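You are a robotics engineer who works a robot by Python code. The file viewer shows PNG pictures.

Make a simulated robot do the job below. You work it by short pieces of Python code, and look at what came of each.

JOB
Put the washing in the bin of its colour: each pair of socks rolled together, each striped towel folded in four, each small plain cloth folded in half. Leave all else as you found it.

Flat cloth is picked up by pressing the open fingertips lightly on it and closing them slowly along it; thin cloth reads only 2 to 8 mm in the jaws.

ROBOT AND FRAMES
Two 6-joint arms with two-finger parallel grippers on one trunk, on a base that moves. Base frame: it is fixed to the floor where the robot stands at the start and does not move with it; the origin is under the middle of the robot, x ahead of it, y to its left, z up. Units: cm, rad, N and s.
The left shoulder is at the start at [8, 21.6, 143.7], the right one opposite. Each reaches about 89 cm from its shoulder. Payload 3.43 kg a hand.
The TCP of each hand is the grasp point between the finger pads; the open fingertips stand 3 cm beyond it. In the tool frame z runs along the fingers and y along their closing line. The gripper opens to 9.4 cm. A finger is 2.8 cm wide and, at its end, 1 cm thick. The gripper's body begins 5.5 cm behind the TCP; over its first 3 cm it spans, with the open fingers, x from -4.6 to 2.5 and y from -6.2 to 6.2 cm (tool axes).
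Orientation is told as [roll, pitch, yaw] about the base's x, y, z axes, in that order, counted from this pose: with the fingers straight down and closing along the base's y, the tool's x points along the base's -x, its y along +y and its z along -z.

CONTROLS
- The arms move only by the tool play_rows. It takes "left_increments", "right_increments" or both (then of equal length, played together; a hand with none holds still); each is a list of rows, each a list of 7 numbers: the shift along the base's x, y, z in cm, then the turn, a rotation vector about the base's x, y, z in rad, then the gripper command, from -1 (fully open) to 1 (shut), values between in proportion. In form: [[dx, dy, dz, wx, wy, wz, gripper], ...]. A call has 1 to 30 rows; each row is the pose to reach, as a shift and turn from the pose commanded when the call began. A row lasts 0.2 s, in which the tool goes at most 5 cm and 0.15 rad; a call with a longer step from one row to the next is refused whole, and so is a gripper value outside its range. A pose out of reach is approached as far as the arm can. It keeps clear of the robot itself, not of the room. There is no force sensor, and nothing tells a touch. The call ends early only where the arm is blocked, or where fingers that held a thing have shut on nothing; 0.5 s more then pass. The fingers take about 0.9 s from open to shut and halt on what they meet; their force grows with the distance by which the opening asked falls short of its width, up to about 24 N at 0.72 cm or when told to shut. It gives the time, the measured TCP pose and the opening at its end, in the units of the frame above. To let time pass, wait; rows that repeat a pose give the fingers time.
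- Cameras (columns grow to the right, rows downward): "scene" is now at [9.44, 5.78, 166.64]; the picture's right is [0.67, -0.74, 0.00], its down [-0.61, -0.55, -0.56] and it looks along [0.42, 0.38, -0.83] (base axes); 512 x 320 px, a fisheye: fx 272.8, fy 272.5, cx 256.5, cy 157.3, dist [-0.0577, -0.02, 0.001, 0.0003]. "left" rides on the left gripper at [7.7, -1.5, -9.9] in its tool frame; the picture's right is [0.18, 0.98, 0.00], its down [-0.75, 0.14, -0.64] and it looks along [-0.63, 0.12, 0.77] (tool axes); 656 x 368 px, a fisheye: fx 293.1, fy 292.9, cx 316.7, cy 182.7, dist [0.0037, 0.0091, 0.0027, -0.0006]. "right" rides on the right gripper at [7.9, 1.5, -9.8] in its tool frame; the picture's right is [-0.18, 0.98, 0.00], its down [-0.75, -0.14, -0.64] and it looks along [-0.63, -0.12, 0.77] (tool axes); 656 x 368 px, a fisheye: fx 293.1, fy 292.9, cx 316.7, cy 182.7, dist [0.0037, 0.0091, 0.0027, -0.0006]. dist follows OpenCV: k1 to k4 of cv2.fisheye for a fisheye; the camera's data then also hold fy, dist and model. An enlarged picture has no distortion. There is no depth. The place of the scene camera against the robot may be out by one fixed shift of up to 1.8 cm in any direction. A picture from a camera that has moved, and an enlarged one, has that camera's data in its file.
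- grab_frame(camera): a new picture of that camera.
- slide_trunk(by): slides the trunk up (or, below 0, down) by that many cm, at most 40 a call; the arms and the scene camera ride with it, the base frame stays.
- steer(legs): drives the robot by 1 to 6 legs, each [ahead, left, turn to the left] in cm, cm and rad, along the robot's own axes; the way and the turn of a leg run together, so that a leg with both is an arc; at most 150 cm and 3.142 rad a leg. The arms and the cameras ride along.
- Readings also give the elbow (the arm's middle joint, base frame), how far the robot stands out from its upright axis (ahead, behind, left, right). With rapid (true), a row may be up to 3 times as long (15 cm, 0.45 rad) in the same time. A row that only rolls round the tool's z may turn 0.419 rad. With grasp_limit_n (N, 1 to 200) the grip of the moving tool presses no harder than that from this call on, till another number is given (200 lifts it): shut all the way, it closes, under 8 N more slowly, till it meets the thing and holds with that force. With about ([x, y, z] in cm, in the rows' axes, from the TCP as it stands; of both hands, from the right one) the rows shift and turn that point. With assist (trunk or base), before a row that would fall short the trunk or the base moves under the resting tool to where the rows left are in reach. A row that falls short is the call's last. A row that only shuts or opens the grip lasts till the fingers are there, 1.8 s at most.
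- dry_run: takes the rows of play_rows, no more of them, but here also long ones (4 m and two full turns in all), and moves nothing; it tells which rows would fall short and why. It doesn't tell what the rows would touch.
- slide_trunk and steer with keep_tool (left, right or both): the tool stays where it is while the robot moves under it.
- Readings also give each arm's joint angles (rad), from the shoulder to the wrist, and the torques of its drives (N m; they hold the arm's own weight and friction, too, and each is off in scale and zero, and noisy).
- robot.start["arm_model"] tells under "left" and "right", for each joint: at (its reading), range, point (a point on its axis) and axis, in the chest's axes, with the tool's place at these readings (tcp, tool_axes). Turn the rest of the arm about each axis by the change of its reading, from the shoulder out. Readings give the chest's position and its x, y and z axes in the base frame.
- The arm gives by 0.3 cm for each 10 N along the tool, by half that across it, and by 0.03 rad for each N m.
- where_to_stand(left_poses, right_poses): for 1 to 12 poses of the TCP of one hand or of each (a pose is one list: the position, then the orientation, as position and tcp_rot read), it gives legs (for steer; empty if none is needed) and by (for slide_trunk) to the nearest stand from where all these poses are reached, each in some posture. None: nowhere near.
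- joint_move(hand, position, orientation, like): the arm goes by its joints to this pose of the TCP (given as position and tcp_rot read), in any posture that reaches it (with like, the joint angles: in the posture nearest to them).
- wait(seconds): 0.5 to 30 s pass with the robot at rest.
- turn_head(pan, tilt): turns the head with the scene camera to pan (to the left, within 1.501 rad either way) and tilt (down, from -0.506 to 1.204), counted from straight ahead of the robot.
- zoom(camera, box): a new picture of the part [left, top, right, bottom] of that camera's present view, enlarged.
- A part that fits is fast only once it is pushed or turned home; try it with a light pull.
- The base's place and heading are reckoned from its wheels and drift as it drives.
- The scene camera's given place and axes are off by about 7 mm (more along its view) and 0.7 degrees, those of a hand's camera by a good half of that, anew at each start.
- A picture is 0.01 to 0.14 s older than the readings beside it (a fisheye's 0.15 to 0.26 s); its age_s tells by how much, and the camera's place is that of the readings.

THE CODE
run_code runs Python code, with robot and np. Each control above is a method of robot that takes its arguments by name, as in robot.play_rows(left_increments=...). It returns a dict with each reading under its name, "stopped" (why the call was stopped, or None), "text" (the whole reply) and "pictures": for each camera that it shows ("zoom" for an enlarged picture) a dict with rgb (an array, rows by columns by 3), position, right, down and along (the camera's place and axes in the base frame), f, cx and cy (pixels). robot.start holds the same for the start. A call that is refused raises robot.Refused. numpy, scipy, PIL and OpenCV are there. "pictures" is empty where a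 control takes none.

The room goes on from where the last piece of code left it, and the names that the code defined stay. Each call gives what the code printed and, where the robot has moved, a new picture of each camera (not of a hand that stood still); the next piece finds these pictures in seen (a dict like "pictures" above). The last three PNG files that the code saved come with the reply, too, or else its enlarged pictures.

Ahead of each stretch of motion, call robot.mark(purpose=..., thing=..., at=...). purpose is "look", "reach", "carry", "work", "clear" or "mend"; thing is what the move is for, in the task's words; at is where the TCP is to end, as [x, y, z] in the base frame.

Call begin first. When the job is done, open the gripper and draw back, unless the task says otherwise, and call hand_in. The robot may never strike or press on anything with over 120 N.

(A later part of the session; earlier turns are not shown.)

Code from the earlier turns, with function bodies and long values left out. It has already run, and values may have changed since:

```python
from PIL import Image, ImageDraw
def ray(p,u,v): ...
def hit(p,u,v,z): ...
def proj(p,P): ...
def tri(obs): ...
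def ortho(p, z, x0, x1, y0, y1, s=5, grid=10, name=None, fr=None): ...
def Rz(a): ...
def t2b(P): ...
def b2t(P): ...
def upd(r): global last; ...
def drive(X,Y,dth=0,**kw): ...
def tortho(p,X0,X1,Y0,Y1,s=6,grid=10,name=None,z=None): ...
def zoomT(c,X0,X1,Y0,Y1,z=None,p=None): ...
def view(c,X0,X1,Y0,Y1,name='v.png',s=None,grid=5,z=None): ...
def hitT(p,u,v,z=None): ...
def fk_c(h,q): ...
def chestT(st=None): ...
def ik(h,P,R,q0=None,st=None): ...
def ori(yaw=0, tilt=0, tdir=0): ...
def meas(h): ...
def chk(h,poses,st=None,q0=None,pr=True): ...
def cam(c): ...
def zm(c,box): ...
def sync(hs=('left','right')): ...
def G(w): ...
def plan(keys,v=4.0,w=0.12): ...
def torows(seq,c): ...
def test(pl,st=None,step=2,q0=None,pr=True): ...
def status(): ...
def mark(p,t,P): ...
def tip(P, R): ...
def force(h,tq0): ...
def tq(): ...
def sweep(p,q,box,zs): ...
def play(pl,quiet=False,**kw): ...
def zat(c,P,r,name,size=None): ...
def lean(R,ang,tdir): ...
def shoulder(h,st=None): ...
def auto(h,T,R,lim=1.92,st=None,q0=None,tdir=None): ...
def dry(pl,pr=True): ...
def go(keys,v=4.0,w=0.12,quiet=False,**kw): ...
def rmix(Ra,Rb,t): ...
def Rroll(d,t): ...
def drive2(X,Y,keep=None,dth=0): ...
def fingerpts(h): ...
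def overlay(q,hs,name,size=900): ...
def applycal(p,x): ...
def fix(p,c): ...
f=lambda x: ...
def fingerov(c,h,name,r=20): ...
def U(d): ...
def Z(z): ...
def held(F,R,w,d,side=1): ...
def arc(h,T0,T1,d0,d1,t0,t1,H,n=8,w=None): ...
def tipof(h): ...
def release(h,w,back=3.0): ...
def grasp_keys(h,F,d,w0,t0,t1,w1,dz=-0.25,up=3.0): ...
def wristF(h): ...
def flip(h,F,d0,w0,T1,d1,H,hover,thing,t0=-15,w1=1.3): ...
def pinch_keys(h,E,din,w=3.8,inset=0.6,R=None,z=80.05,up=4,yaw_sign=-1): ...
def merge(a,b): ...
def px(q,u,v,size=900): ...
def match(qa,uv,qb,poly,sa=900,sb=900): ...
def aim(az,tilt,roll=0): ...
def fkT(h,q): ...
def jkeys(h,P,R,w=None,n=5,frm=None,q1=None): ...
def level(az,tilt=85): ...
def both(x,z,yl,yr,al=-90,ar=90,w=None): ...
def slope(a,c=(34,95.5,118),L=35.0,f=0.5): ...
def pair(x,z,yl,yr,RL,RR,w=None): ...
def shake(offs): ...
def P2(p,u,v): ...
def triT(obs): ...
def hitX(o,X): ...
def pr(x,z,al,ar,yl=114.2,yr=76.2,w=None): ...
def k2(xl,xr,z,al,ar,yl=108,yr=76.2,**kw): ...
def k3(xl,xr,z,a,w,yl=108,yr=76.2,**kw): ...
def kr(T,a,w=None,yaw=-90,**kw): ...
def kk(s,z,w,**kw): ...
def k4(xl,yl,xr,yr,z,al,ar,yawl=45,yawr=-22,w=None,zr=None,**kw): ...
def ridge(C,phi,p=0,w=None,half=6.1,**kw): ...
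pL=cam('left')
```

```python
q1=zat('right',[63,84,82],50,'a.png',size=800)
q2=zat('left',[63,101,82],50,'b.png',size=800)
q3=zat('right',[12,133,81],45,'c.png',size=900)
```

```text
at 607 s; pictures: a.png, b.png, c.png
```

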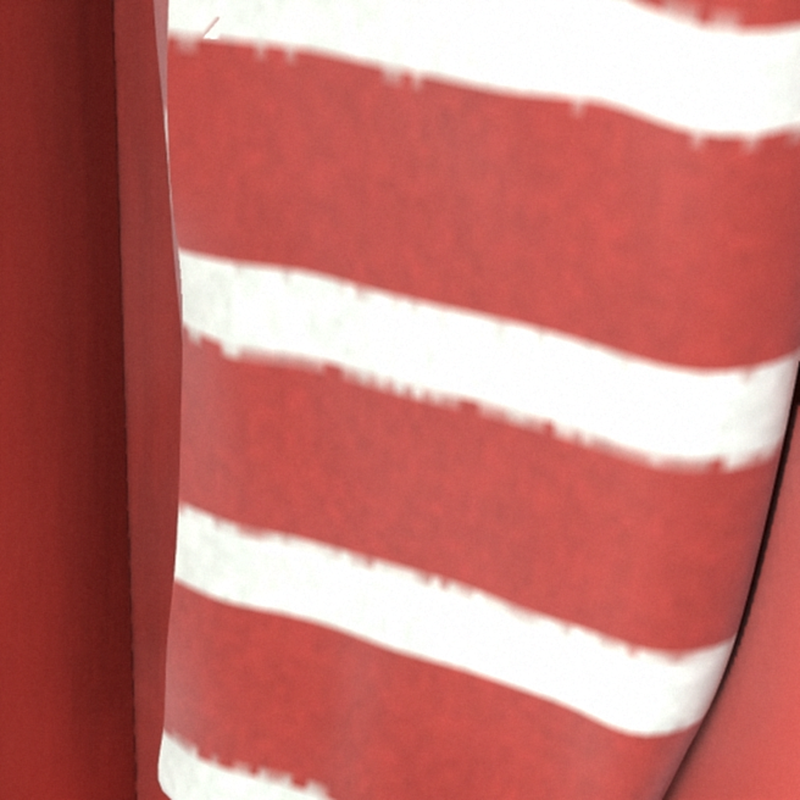

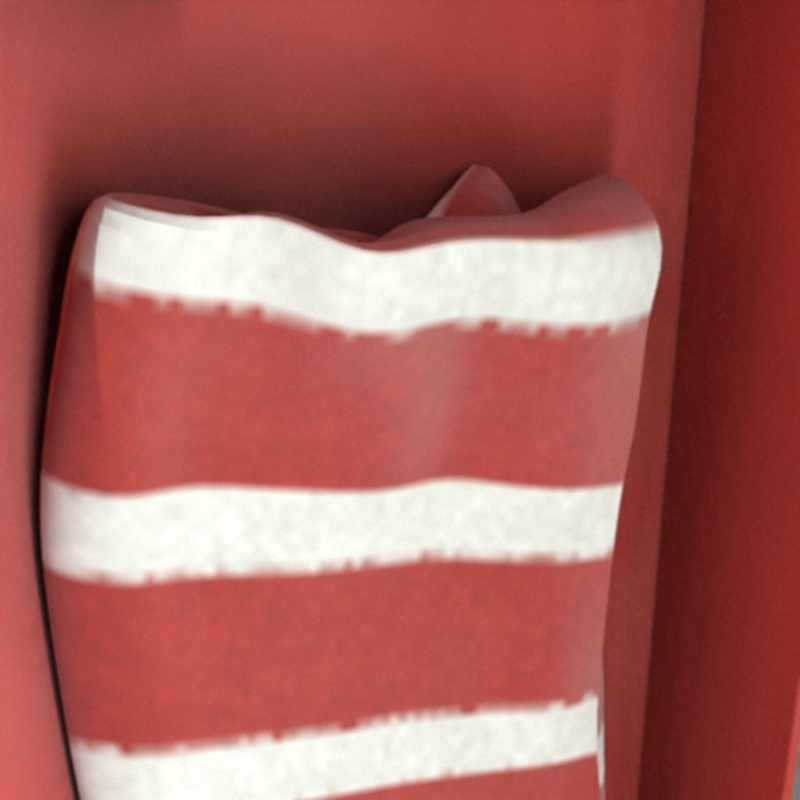

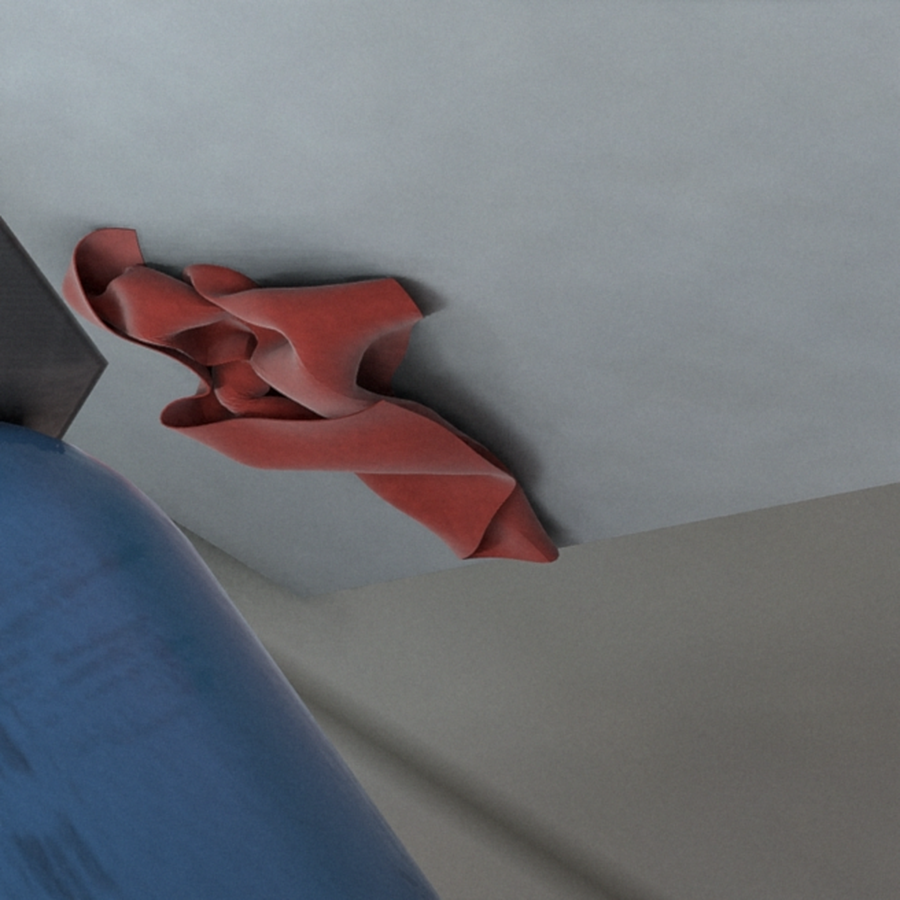

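```python
mark('reach','red plain cloth',[20,140,100])
drive2(-31,112)
upd(robot.turn_head(pan=0.35,tilt=1.1))
RL=lean(ori(-45),20,180);RR=lean(ori(60),25,180)
go([{'left':(tip([22,142,100],RL),RL,4.5),'right':(tip([22,106,100],RR),RR,4.5)}])
qs=view('scene',-2,30,115,150,'a.png',grid=2)
Image.fromarray(cam('left')['rgb']).resize((1312,736),Image.LANCZOS).save('b.png')
Image.fromarray(cam('right')['rgb']).resize((1312,736),Image.LANCZOS).save('c.png')
```

```text
left at [ 33.08 127.33 120.01] err [0. 0. 0.] rot err 0.000 w 4.51 tq [0.38, 15.21, 5.84, 0.12, 0.93, -0.07]
right at [ 33.44 100.05 120.  ] err [0. 0. 0.] rot err 0.000 w 4.55 tq [0.0, 15.98, 7.35, 0.04, 1.14, -0.08]
chest [-30.67 112.37 140.36] clock 610.2
left at [ 20.9  142.06 102.79] err [-0.07  0.06 -0.03] rot err 0.004 w 4.51 tq [0.03, 11.57, 6.85, 0.02, 0.34, -0.02]
right at [ 20.64 106.02 102.68] err [-0.09  0.02 -0.04] rot err 0.003 w 4.55 tq [-0.54, 12.08, 8.12, -0.41, 0.63, -0.03]
chest [-30.69 112.38 140.36] clock 613.5
at 613 s; pictures: scene, right, left, a.png, b.png, c.png
```

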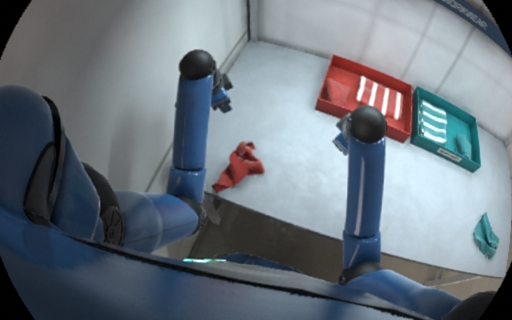

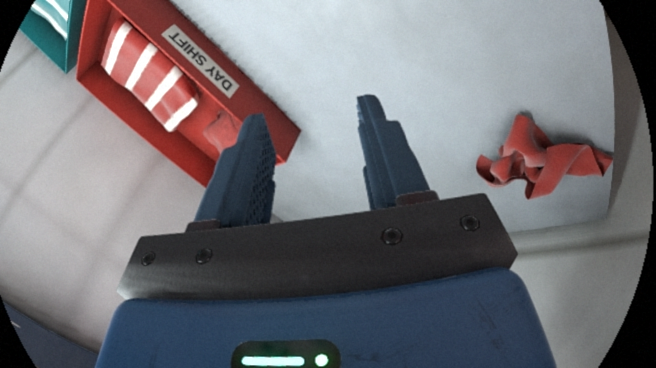

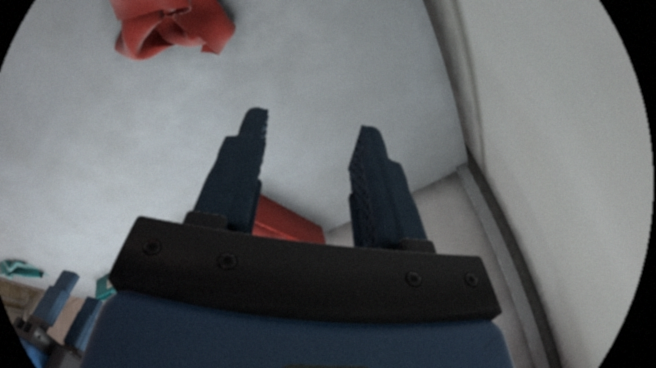

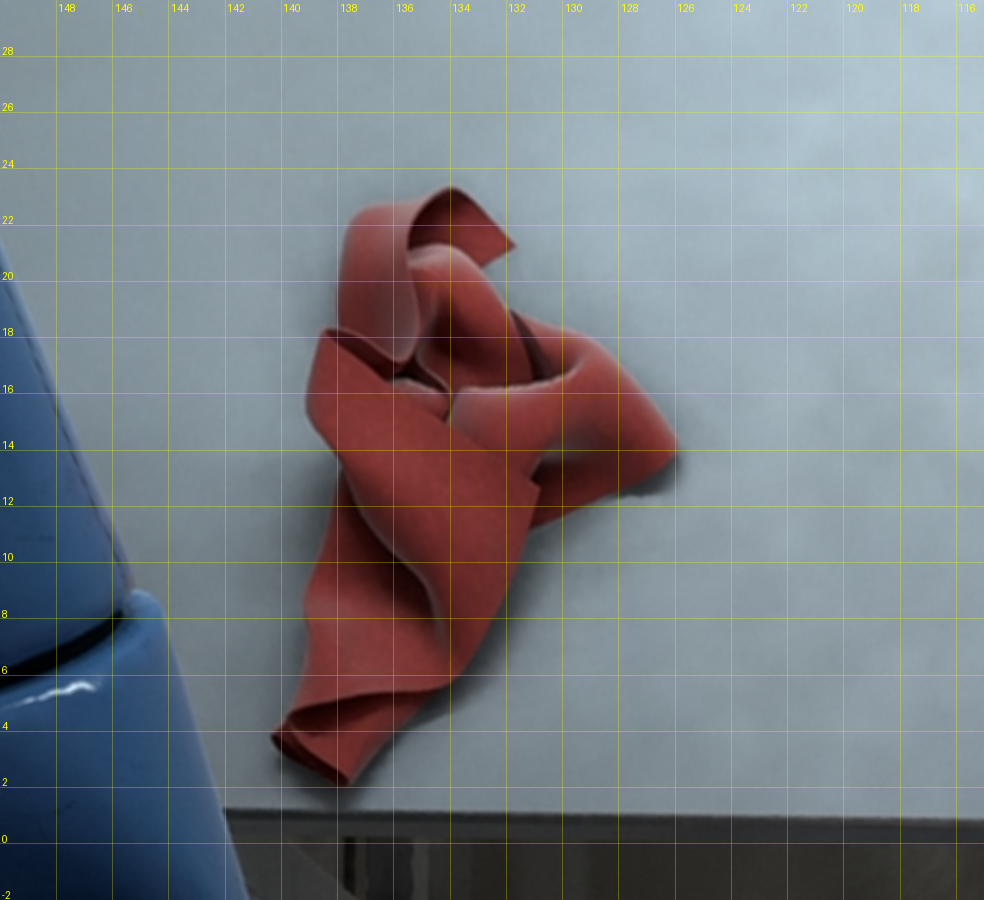

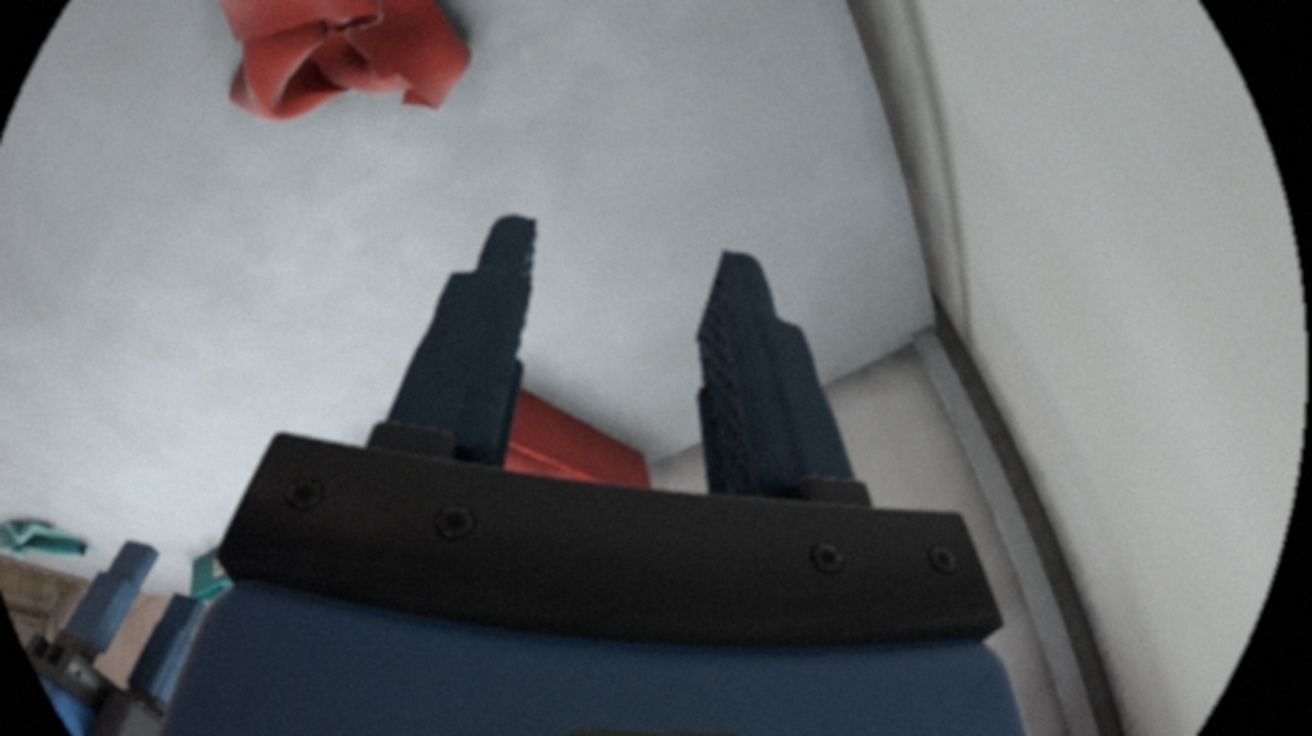

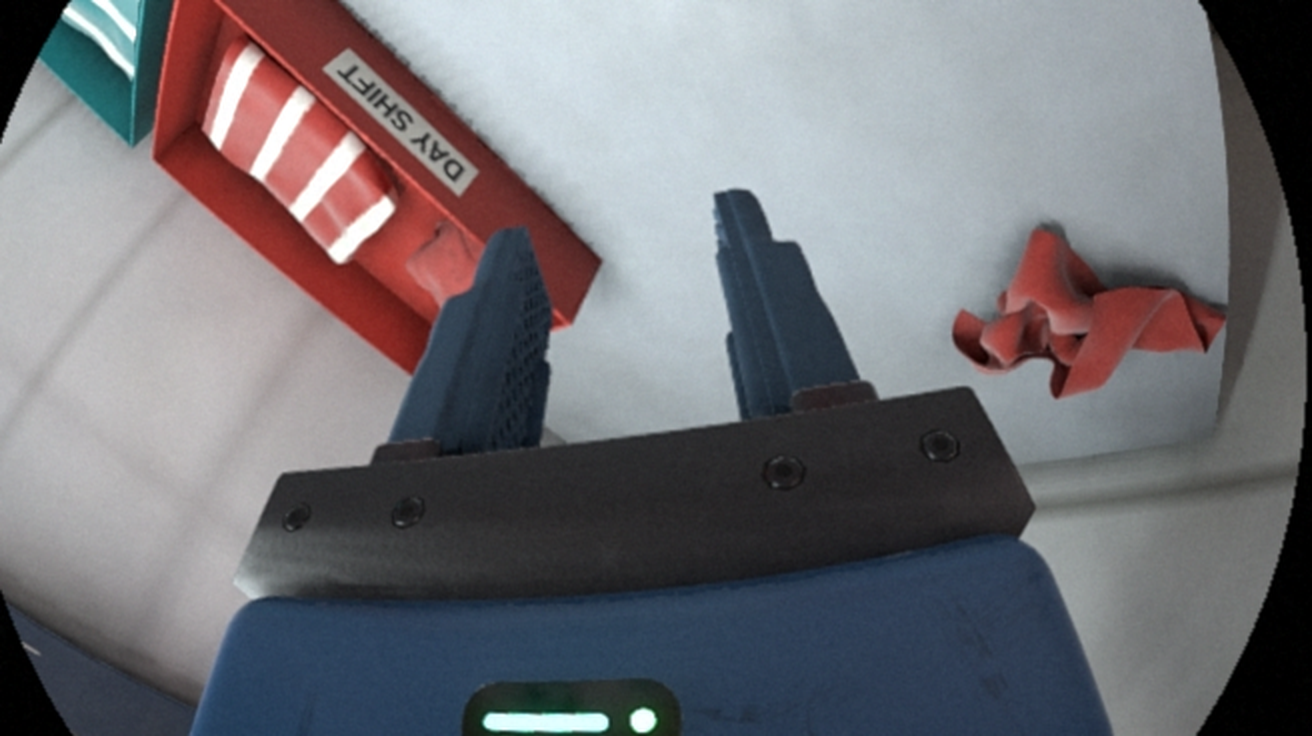

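```python
qs=zat('scene',[12,133,81],34,'a.png',size=1000)
qr=zat('right',[12,133,82],72,'b.png',size=1000)
ql=zm('left',[100,0,250,110]);Image.fromarray(ql['rgb']).resize((1000,1000),Image.LANCZOS).save('c.png')
```

```text
at 613 s; pictures: a.png, b.png, c.png
```

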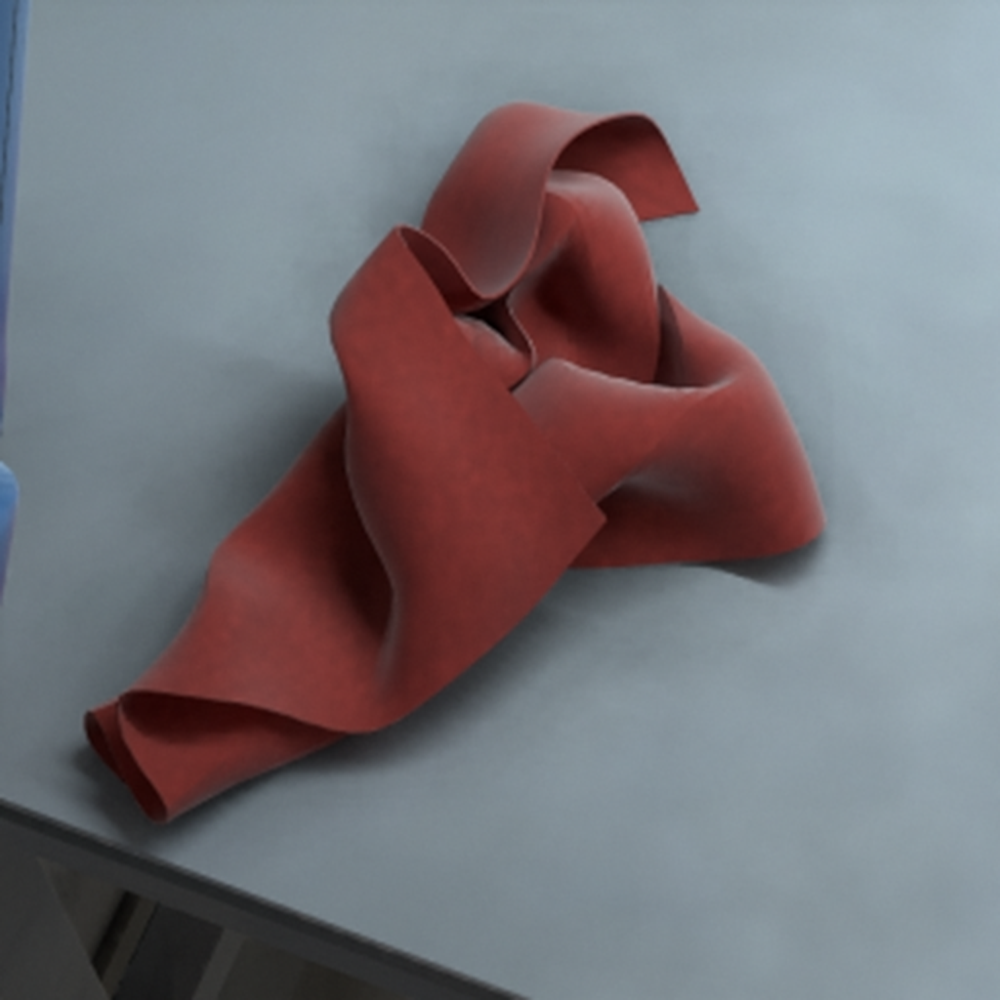

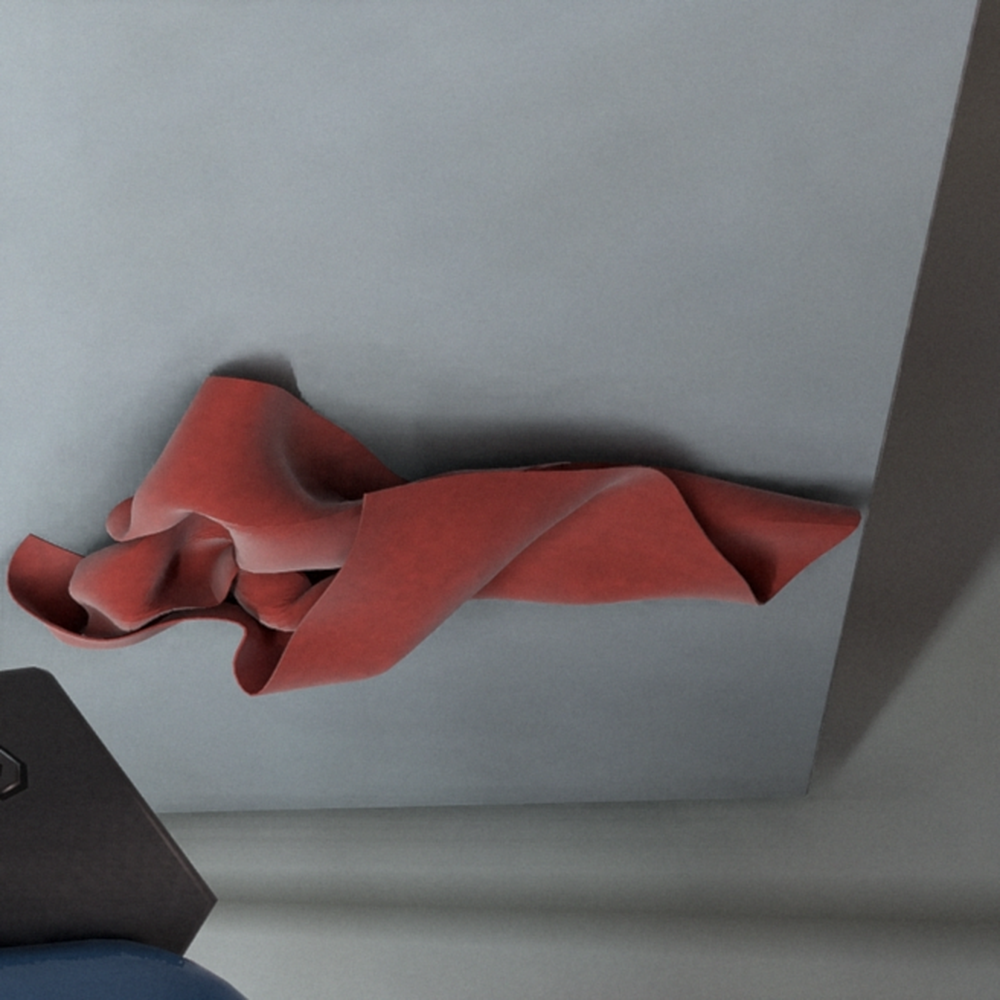

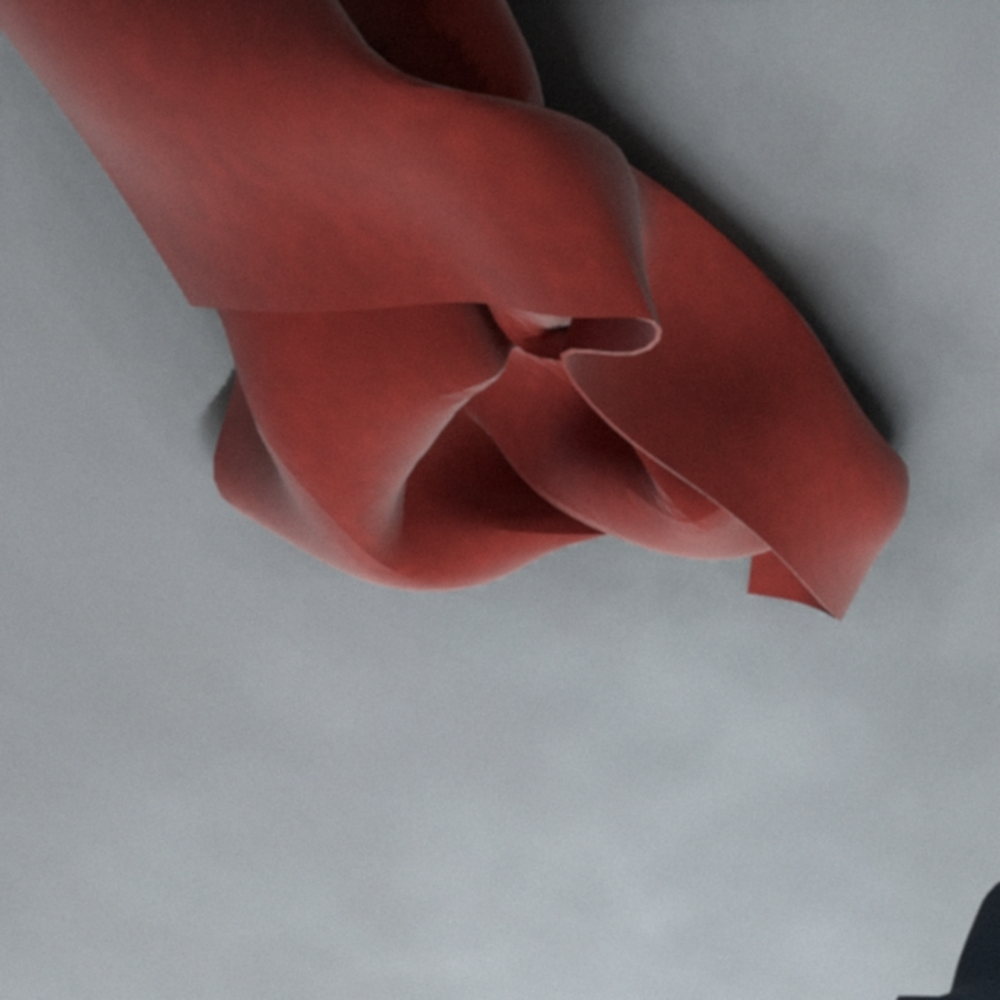

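```python
S=lambda u,v:px(qs,u,v,1000);Rr_=lambda u,v:px(qr,u,v,1000);L=lambda u,v:px(ql,u,v,1000)
print('P',triT([S(605,517),Rr_(364,494),L(191,305)]))
print('Q',triT([S(697,210),Rr_(27,535),L(748,593)]))
print('loop',triT([S(400,228),Rr_(255,694),L(652,318)]))
print('valley',triT([S(490,300),Rr_(240,622),L(563,352)]))
print('Q wall top',triT([S(650,115),Rr_(9,578),L(841,619)]))
print('near bend',triT([S(370,733),Rr_(660,470)]))
print('lump peak',triT([S(558,361),Rr_(238,565),L(512,348)]))
# heights along the two edges at P by epipolar matching of straight segments
for t in (0.25,0.5,0.75):
    a=np.array([605,517])*(1-t)+np.array([400,228])*t
    best=min(((np.sum(tri([S(*a),L(x,np.interp(x,[191,300,480,652],[305,311,304,318]))])[1]),x) for x in range(191,652,2)))
    x=best[1];print('held edge',t,triT([S(*a),L(x,np.interp(x,[191,300,480,652],[305,311,304,318]))]))
for a in [(570,568),(520,625),(450,680)]:
    f=lambda y:np.interp(y,[30,150,305],[0,95,191])
    best=min(((np.sum(tri([S(*a),L(f(y),y)])[1]),y) for y in range(30,305,2)));y=best[1];print('side edge',triT([S(*a),L(f(y),y)]))
```

```text
P (array([ 11.6, 130.4,  82.5]), array([0.05, 0.09, 0.14]))
Q (array([ 21.4, 131.8,  79.7]), array([0.06, 0.14, 0.15]))
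loop (array([ 15.7, 137.1,  85. ]), array([0.15, 0.04, 0.12]))
valley (array([ 15.5, 134.8,  83.4]), array([0.11, 0.09, 0.18]))
Q wall top (array([ 22.8, 133.5,  80.6]), array([0.26, 0.18, 0.1 ]))
near bend (array([  5.5, 133.8,  80.8]), array([0.06, 0.06]))
lump peak (array([ 15.2, 133.3,  81.8]), array([0.34, 0.17, 0.31]))
held edge 0.25 (array([ 13.3, 132.3,  81.7]), array([0., 0.]))
held edge 0.5 (array([ 14.6, 134.2,  81.7]), array([0., 0.]))
held edge 0.75 (array([ 15.6, 135.8,  82.7]), array([0., 0.]))
side edge (array([ 10.4, 130.8,  81.9]), array([0., 0.]))
side edge (array([  8.8, 131.4,  81.5]), array([0., 0.]))
side edge (array([  7.7, 132.1,  81.5]), array([0.76, 0.76]))
at 613 s; pictures: none, as the robot has not moved
```

```python
mark('reach','red plain cloth',[9.5,130,84.5])
RL=lean(ori(-22),45,248);u=U(68);E=np.array([10.1,130.9,0.])
Pc=E+1.9*u+Z(82.2)
go([{'left':(tip(Pc-3.5*u+Z(6),RL),RL,3.4)},{'left':(tip(Pc-2.6*u+Z(0.3),RL),RL,3.4),'v':2}])
ql=zat('left',[11,131.5,82],90,'a.png',size=900)
qr=zat('right',[11,131.5,82],40,'b.png',size=900)
qs=zat('scene',[11,131.5,82],20,'c.png',size=900)
```

```text
left at [  9.09 128.2   84.6 ] err [ 0.05 -0.08 -0.02] rot err 0.004 w 3.31 tq [0.24, 6.49, 7.13, -0.76, -0.28, -0.13]
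right at [ 20.73 105.97 102.71] err [ 0.   -0.03 -0.01] rot err 0.003 w 4.55 tq [0.1, 11.87, 8.59, -0.33, 0.57, -0.06]
chest [-30.65 112.31 140.36] clock 616.2
at 616 s; pictures: scene, left, a.png, b.png, c.png
```

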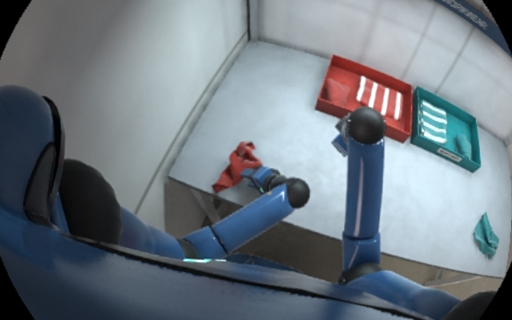

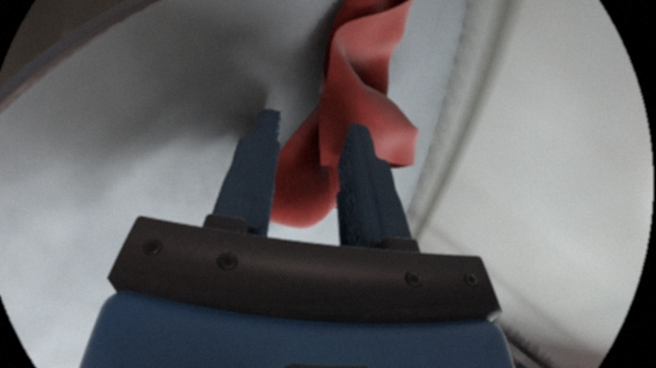

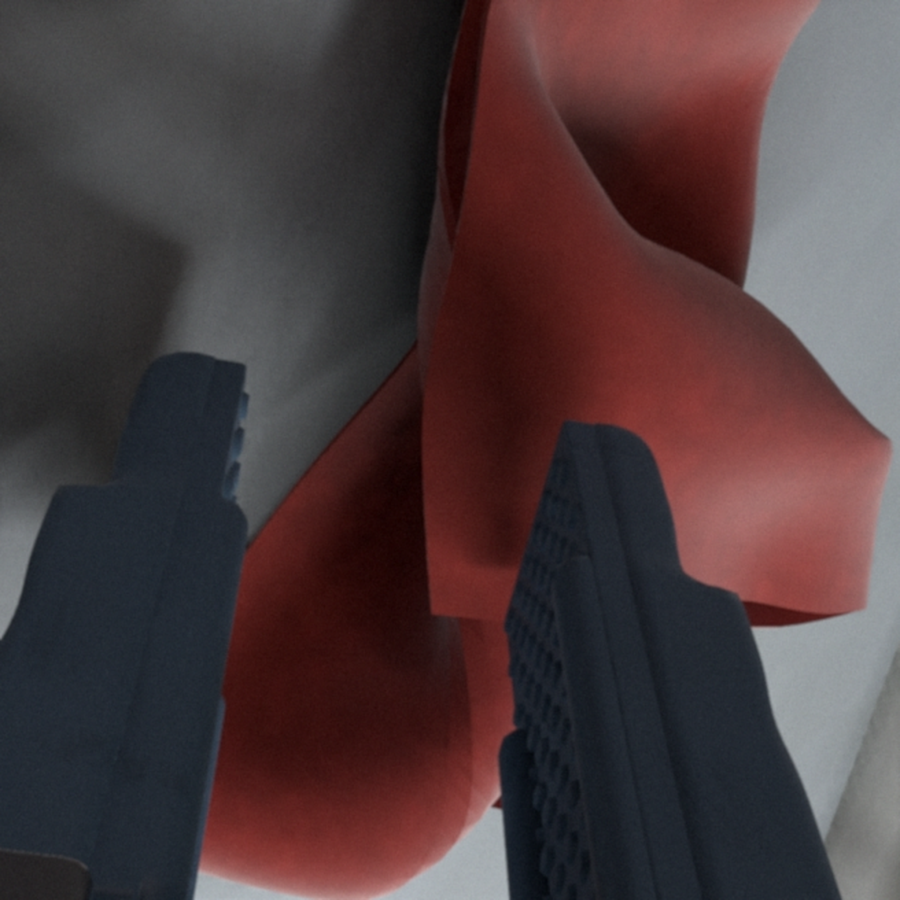

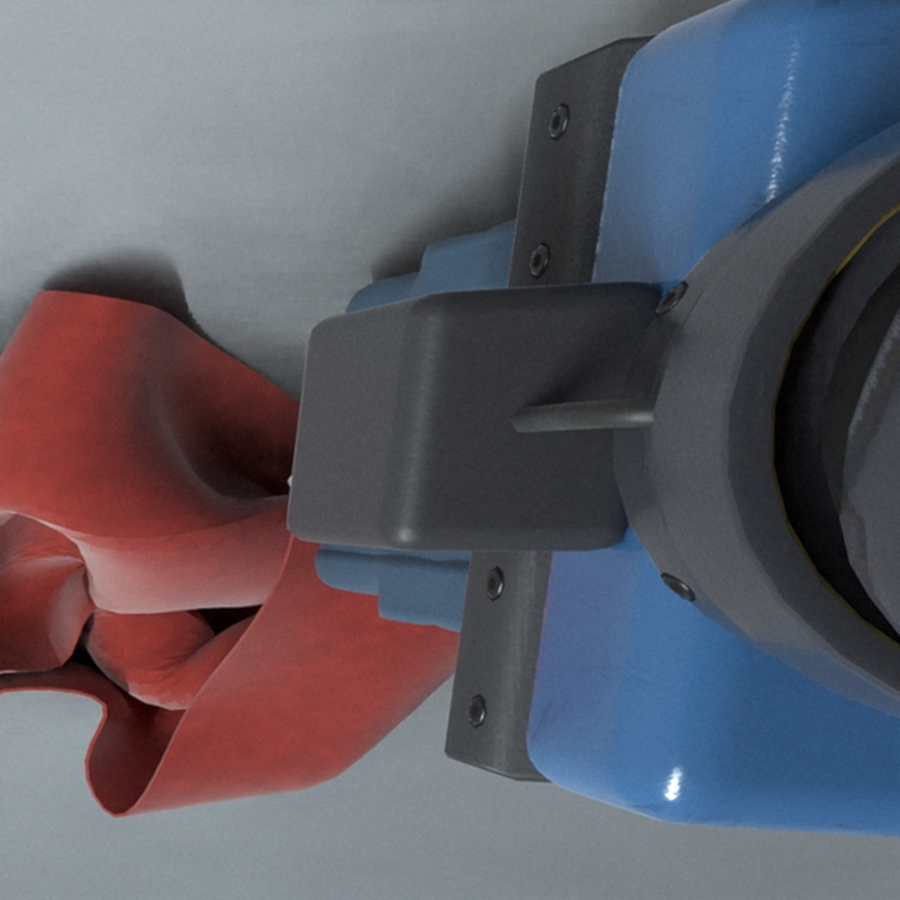

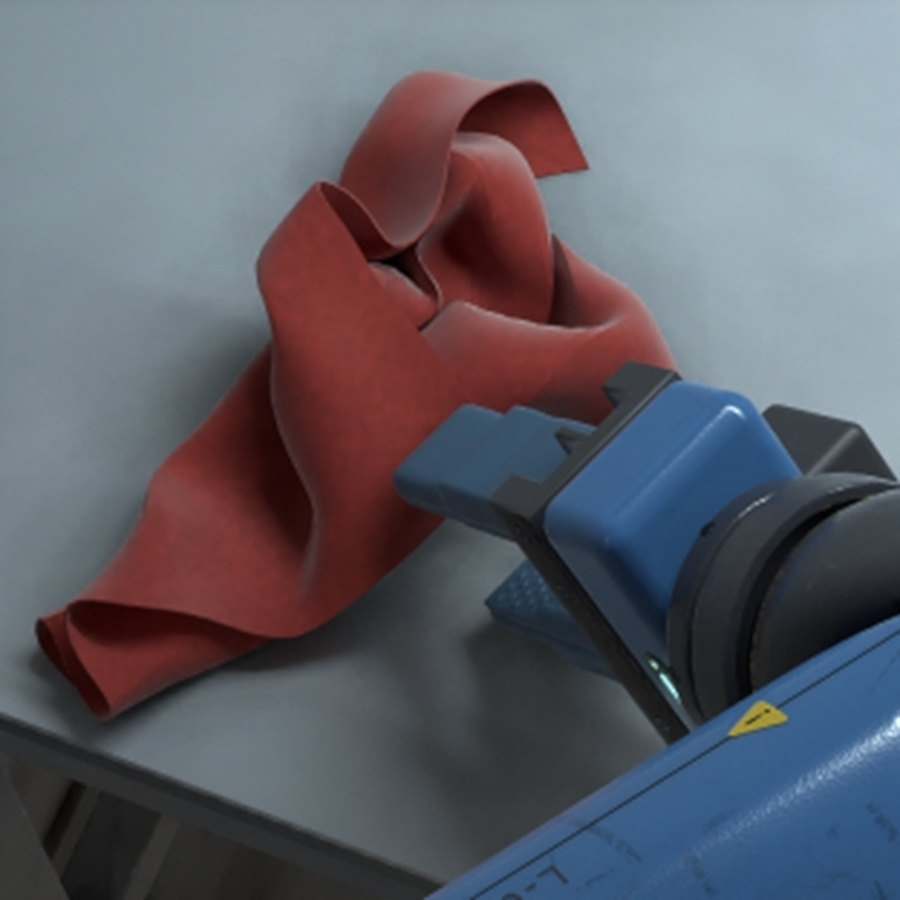

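```python
Pc=E+1.7*u+Z(82.35)
go([{'left':(tip(Pc,RL),RL,3.3),'v':1.0},{'left':(tip(Pc,RL),RL,0),'n':4},{'n':2},{'left':(tip(Pc+Z(3)+0.5*u,RL),RL,0),'n':3}])
ql=zat('left',tipof('left'),110,'a.png',size=900)
qs=zat('scene',[12,133,82],30,'c.png',size=900)
```

```text
left at [ 10.11 130.92  87.48] err [-0.02 -0.05  0.01] rot err 0.003 w 0.22 tq [0.38, 7.03, 6.83, -0.95, -0.16, 0.0]
right at [ 20.71 105.97 102.71] err [-0.02 -0.03 -0.01] rot err 0.003 w 4.55 tq [0.04, 11.84, 8.58, -0.33, 0.54, -0.06]
chest [-30.67 112.32 140.35] clock 620.1
at 620 s; pictures: scene, left, a.png, c.png
```

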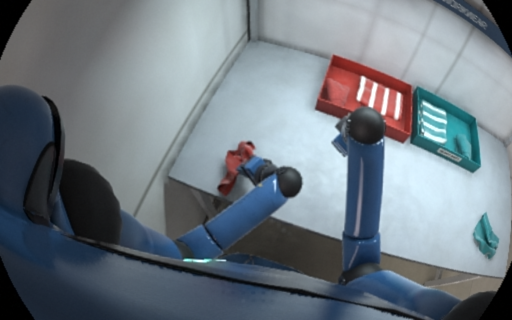

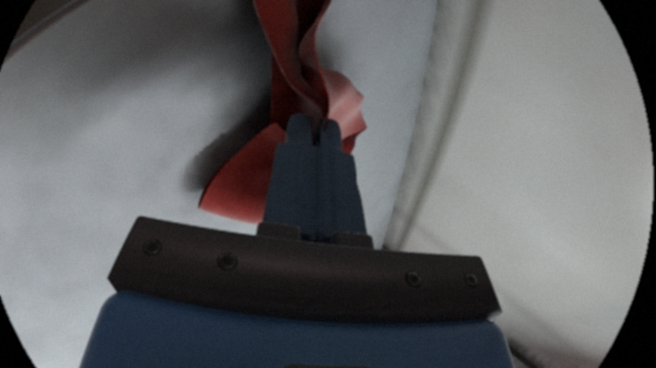

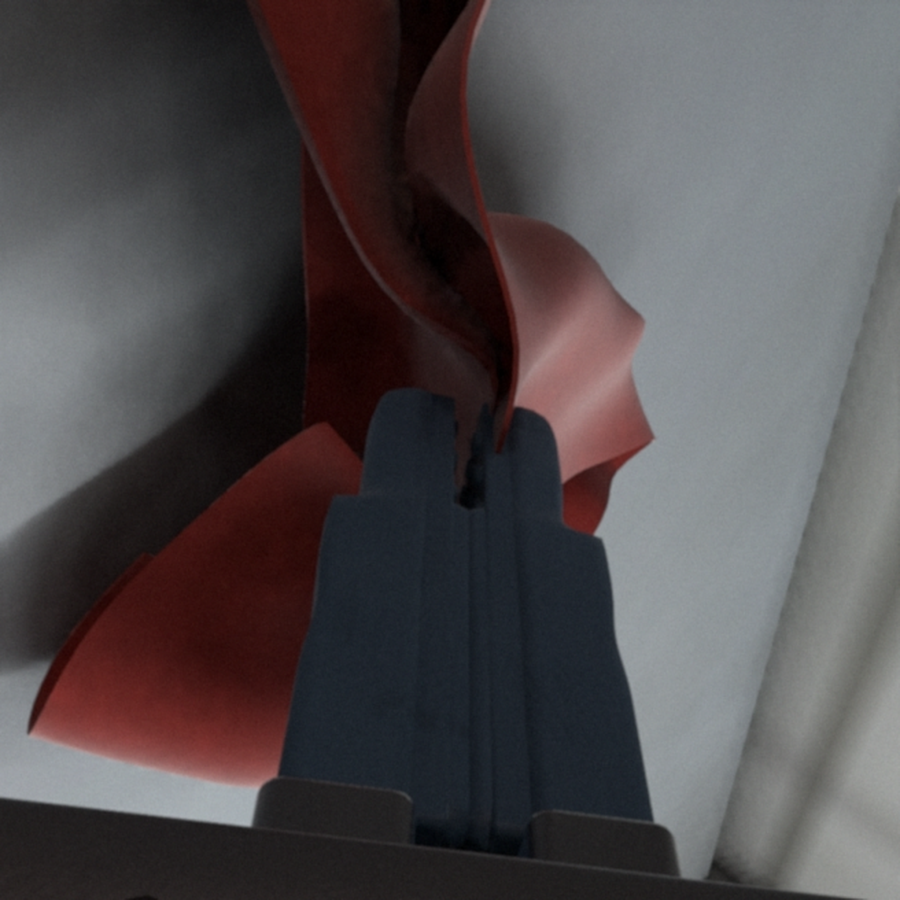

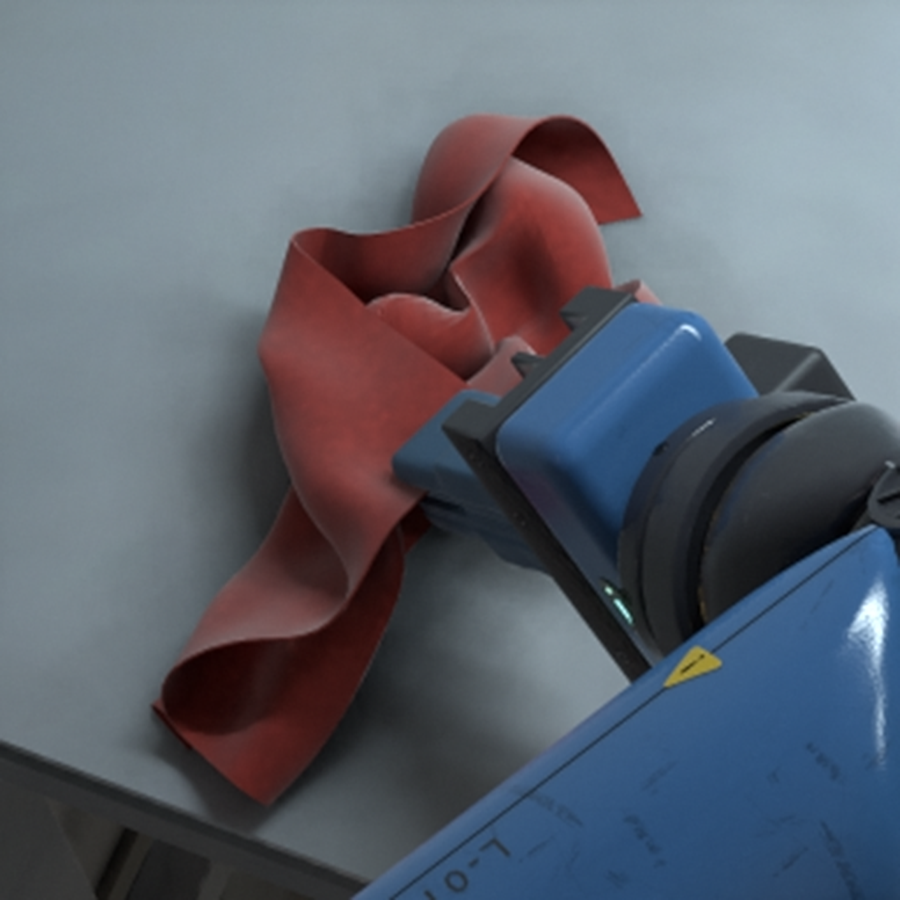

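```python
ql=zat('left',tipof('left'),45,'a.png',size=900)
qr=zat('right',[10,132,83],45,'b.png',size=900)
ql2=zm('left',[230,0,390,130]);Image.fromarray(ql2['rgb']).resize((900,900),Image.LANCZOS).save('c.png')
```

```text
at 620 s; pictures: a.png, b.png, c.png
```

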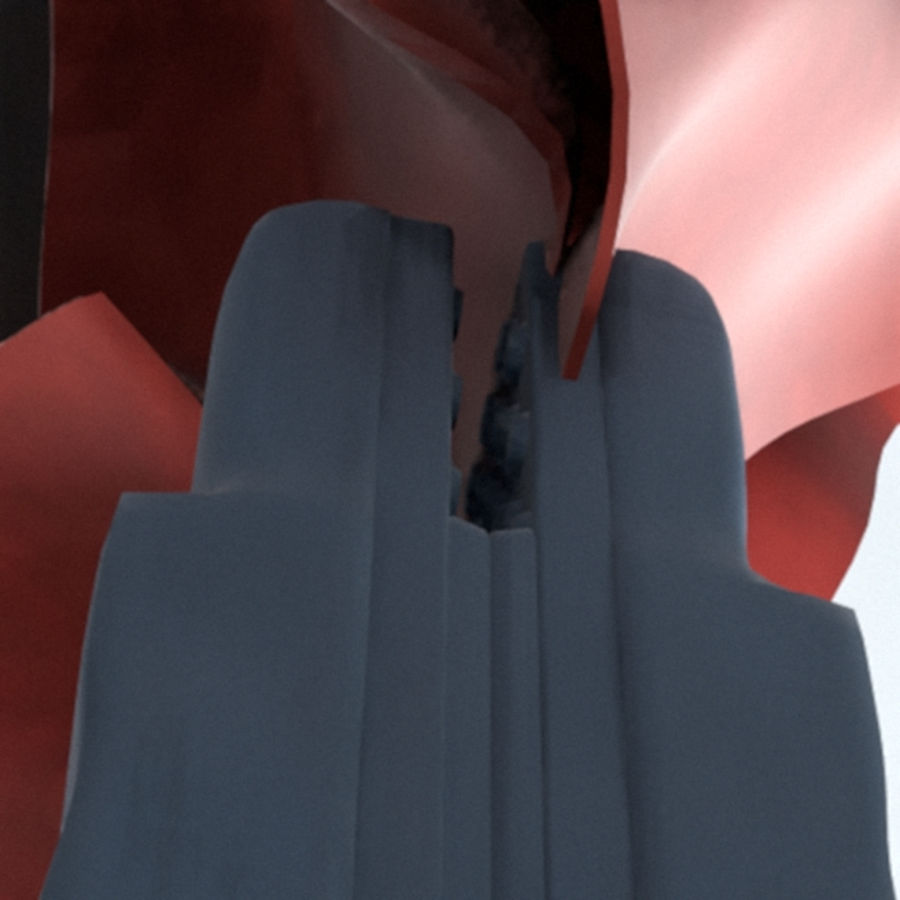

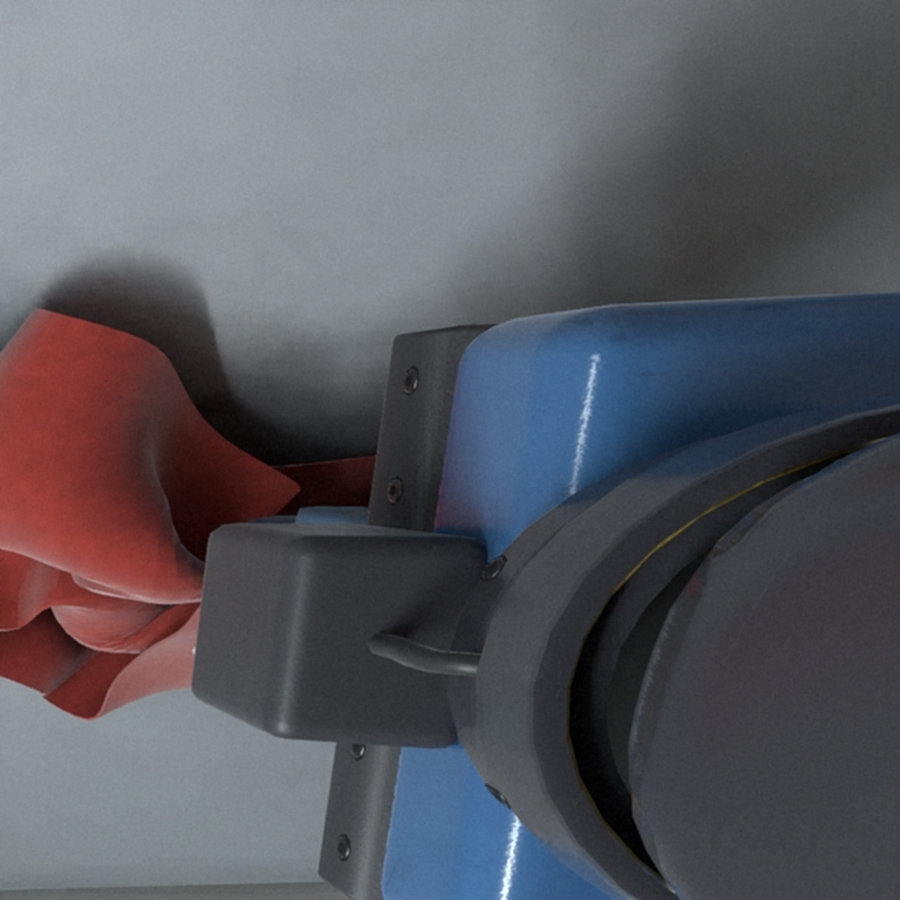

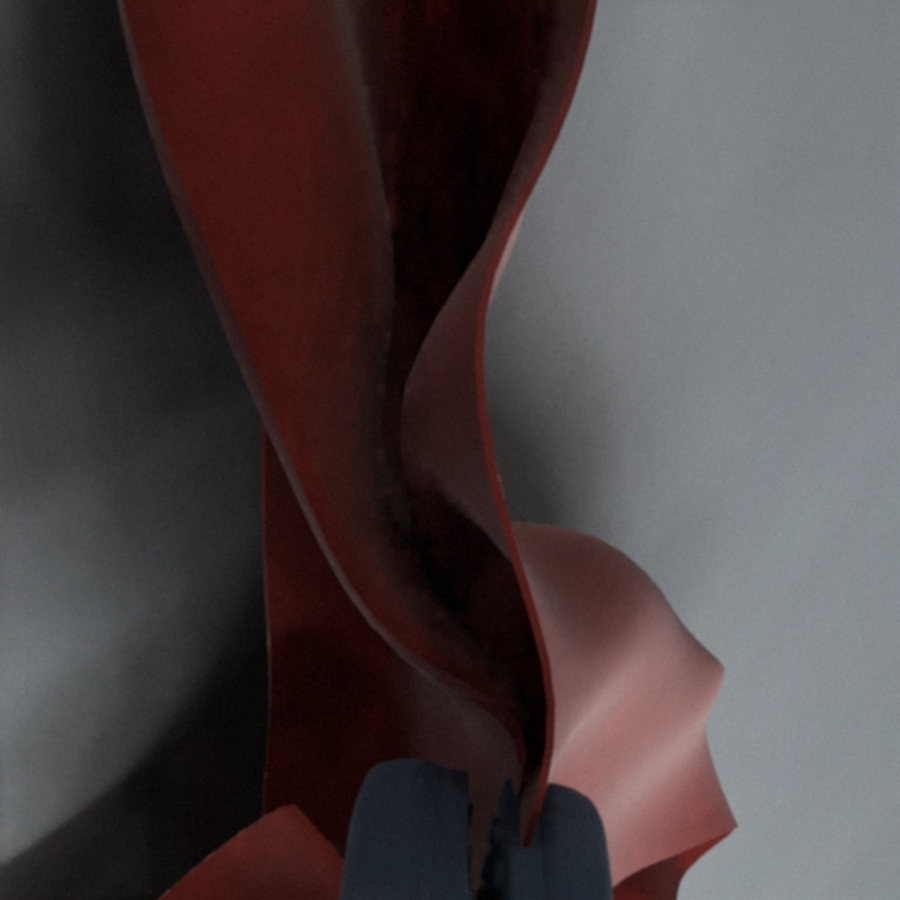

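```python
mark('mend','red plain cloth',[8,126,88])
T=tipof('left')
go([{'left':(tip(T+0.8*u,RL),RL,3.2),'n':3},{'n':1},{'left':(tip(T-4.5*u+Z(0.5),RL),RL,3.2),'v':1.5}])
ql=zat('left',[11,132,82],110,'a.png',size=900)
qs=zat('scene',[12,133,82],30,'c.png',size=900)
```

```text
left at [  8.39 126.78  87.93] err [-0.06 -0.02 -0.04] rot err 0.005 w 3.22 tq [0.89, 7.32, 7.18, -0.74, -0.08, -0.11]
right at [ 20.72 105.98 102.71] err [-0.01 -0.02 -0.01] rot err 0.003 w 4.55 tq [0.21, 11.82, 8.68, -0.31, 0.58, -0.07]
chest [-30.67 112.31 140.36] clock 622.3
at 622 s; pictures: scene, left, a.png, c.png
```

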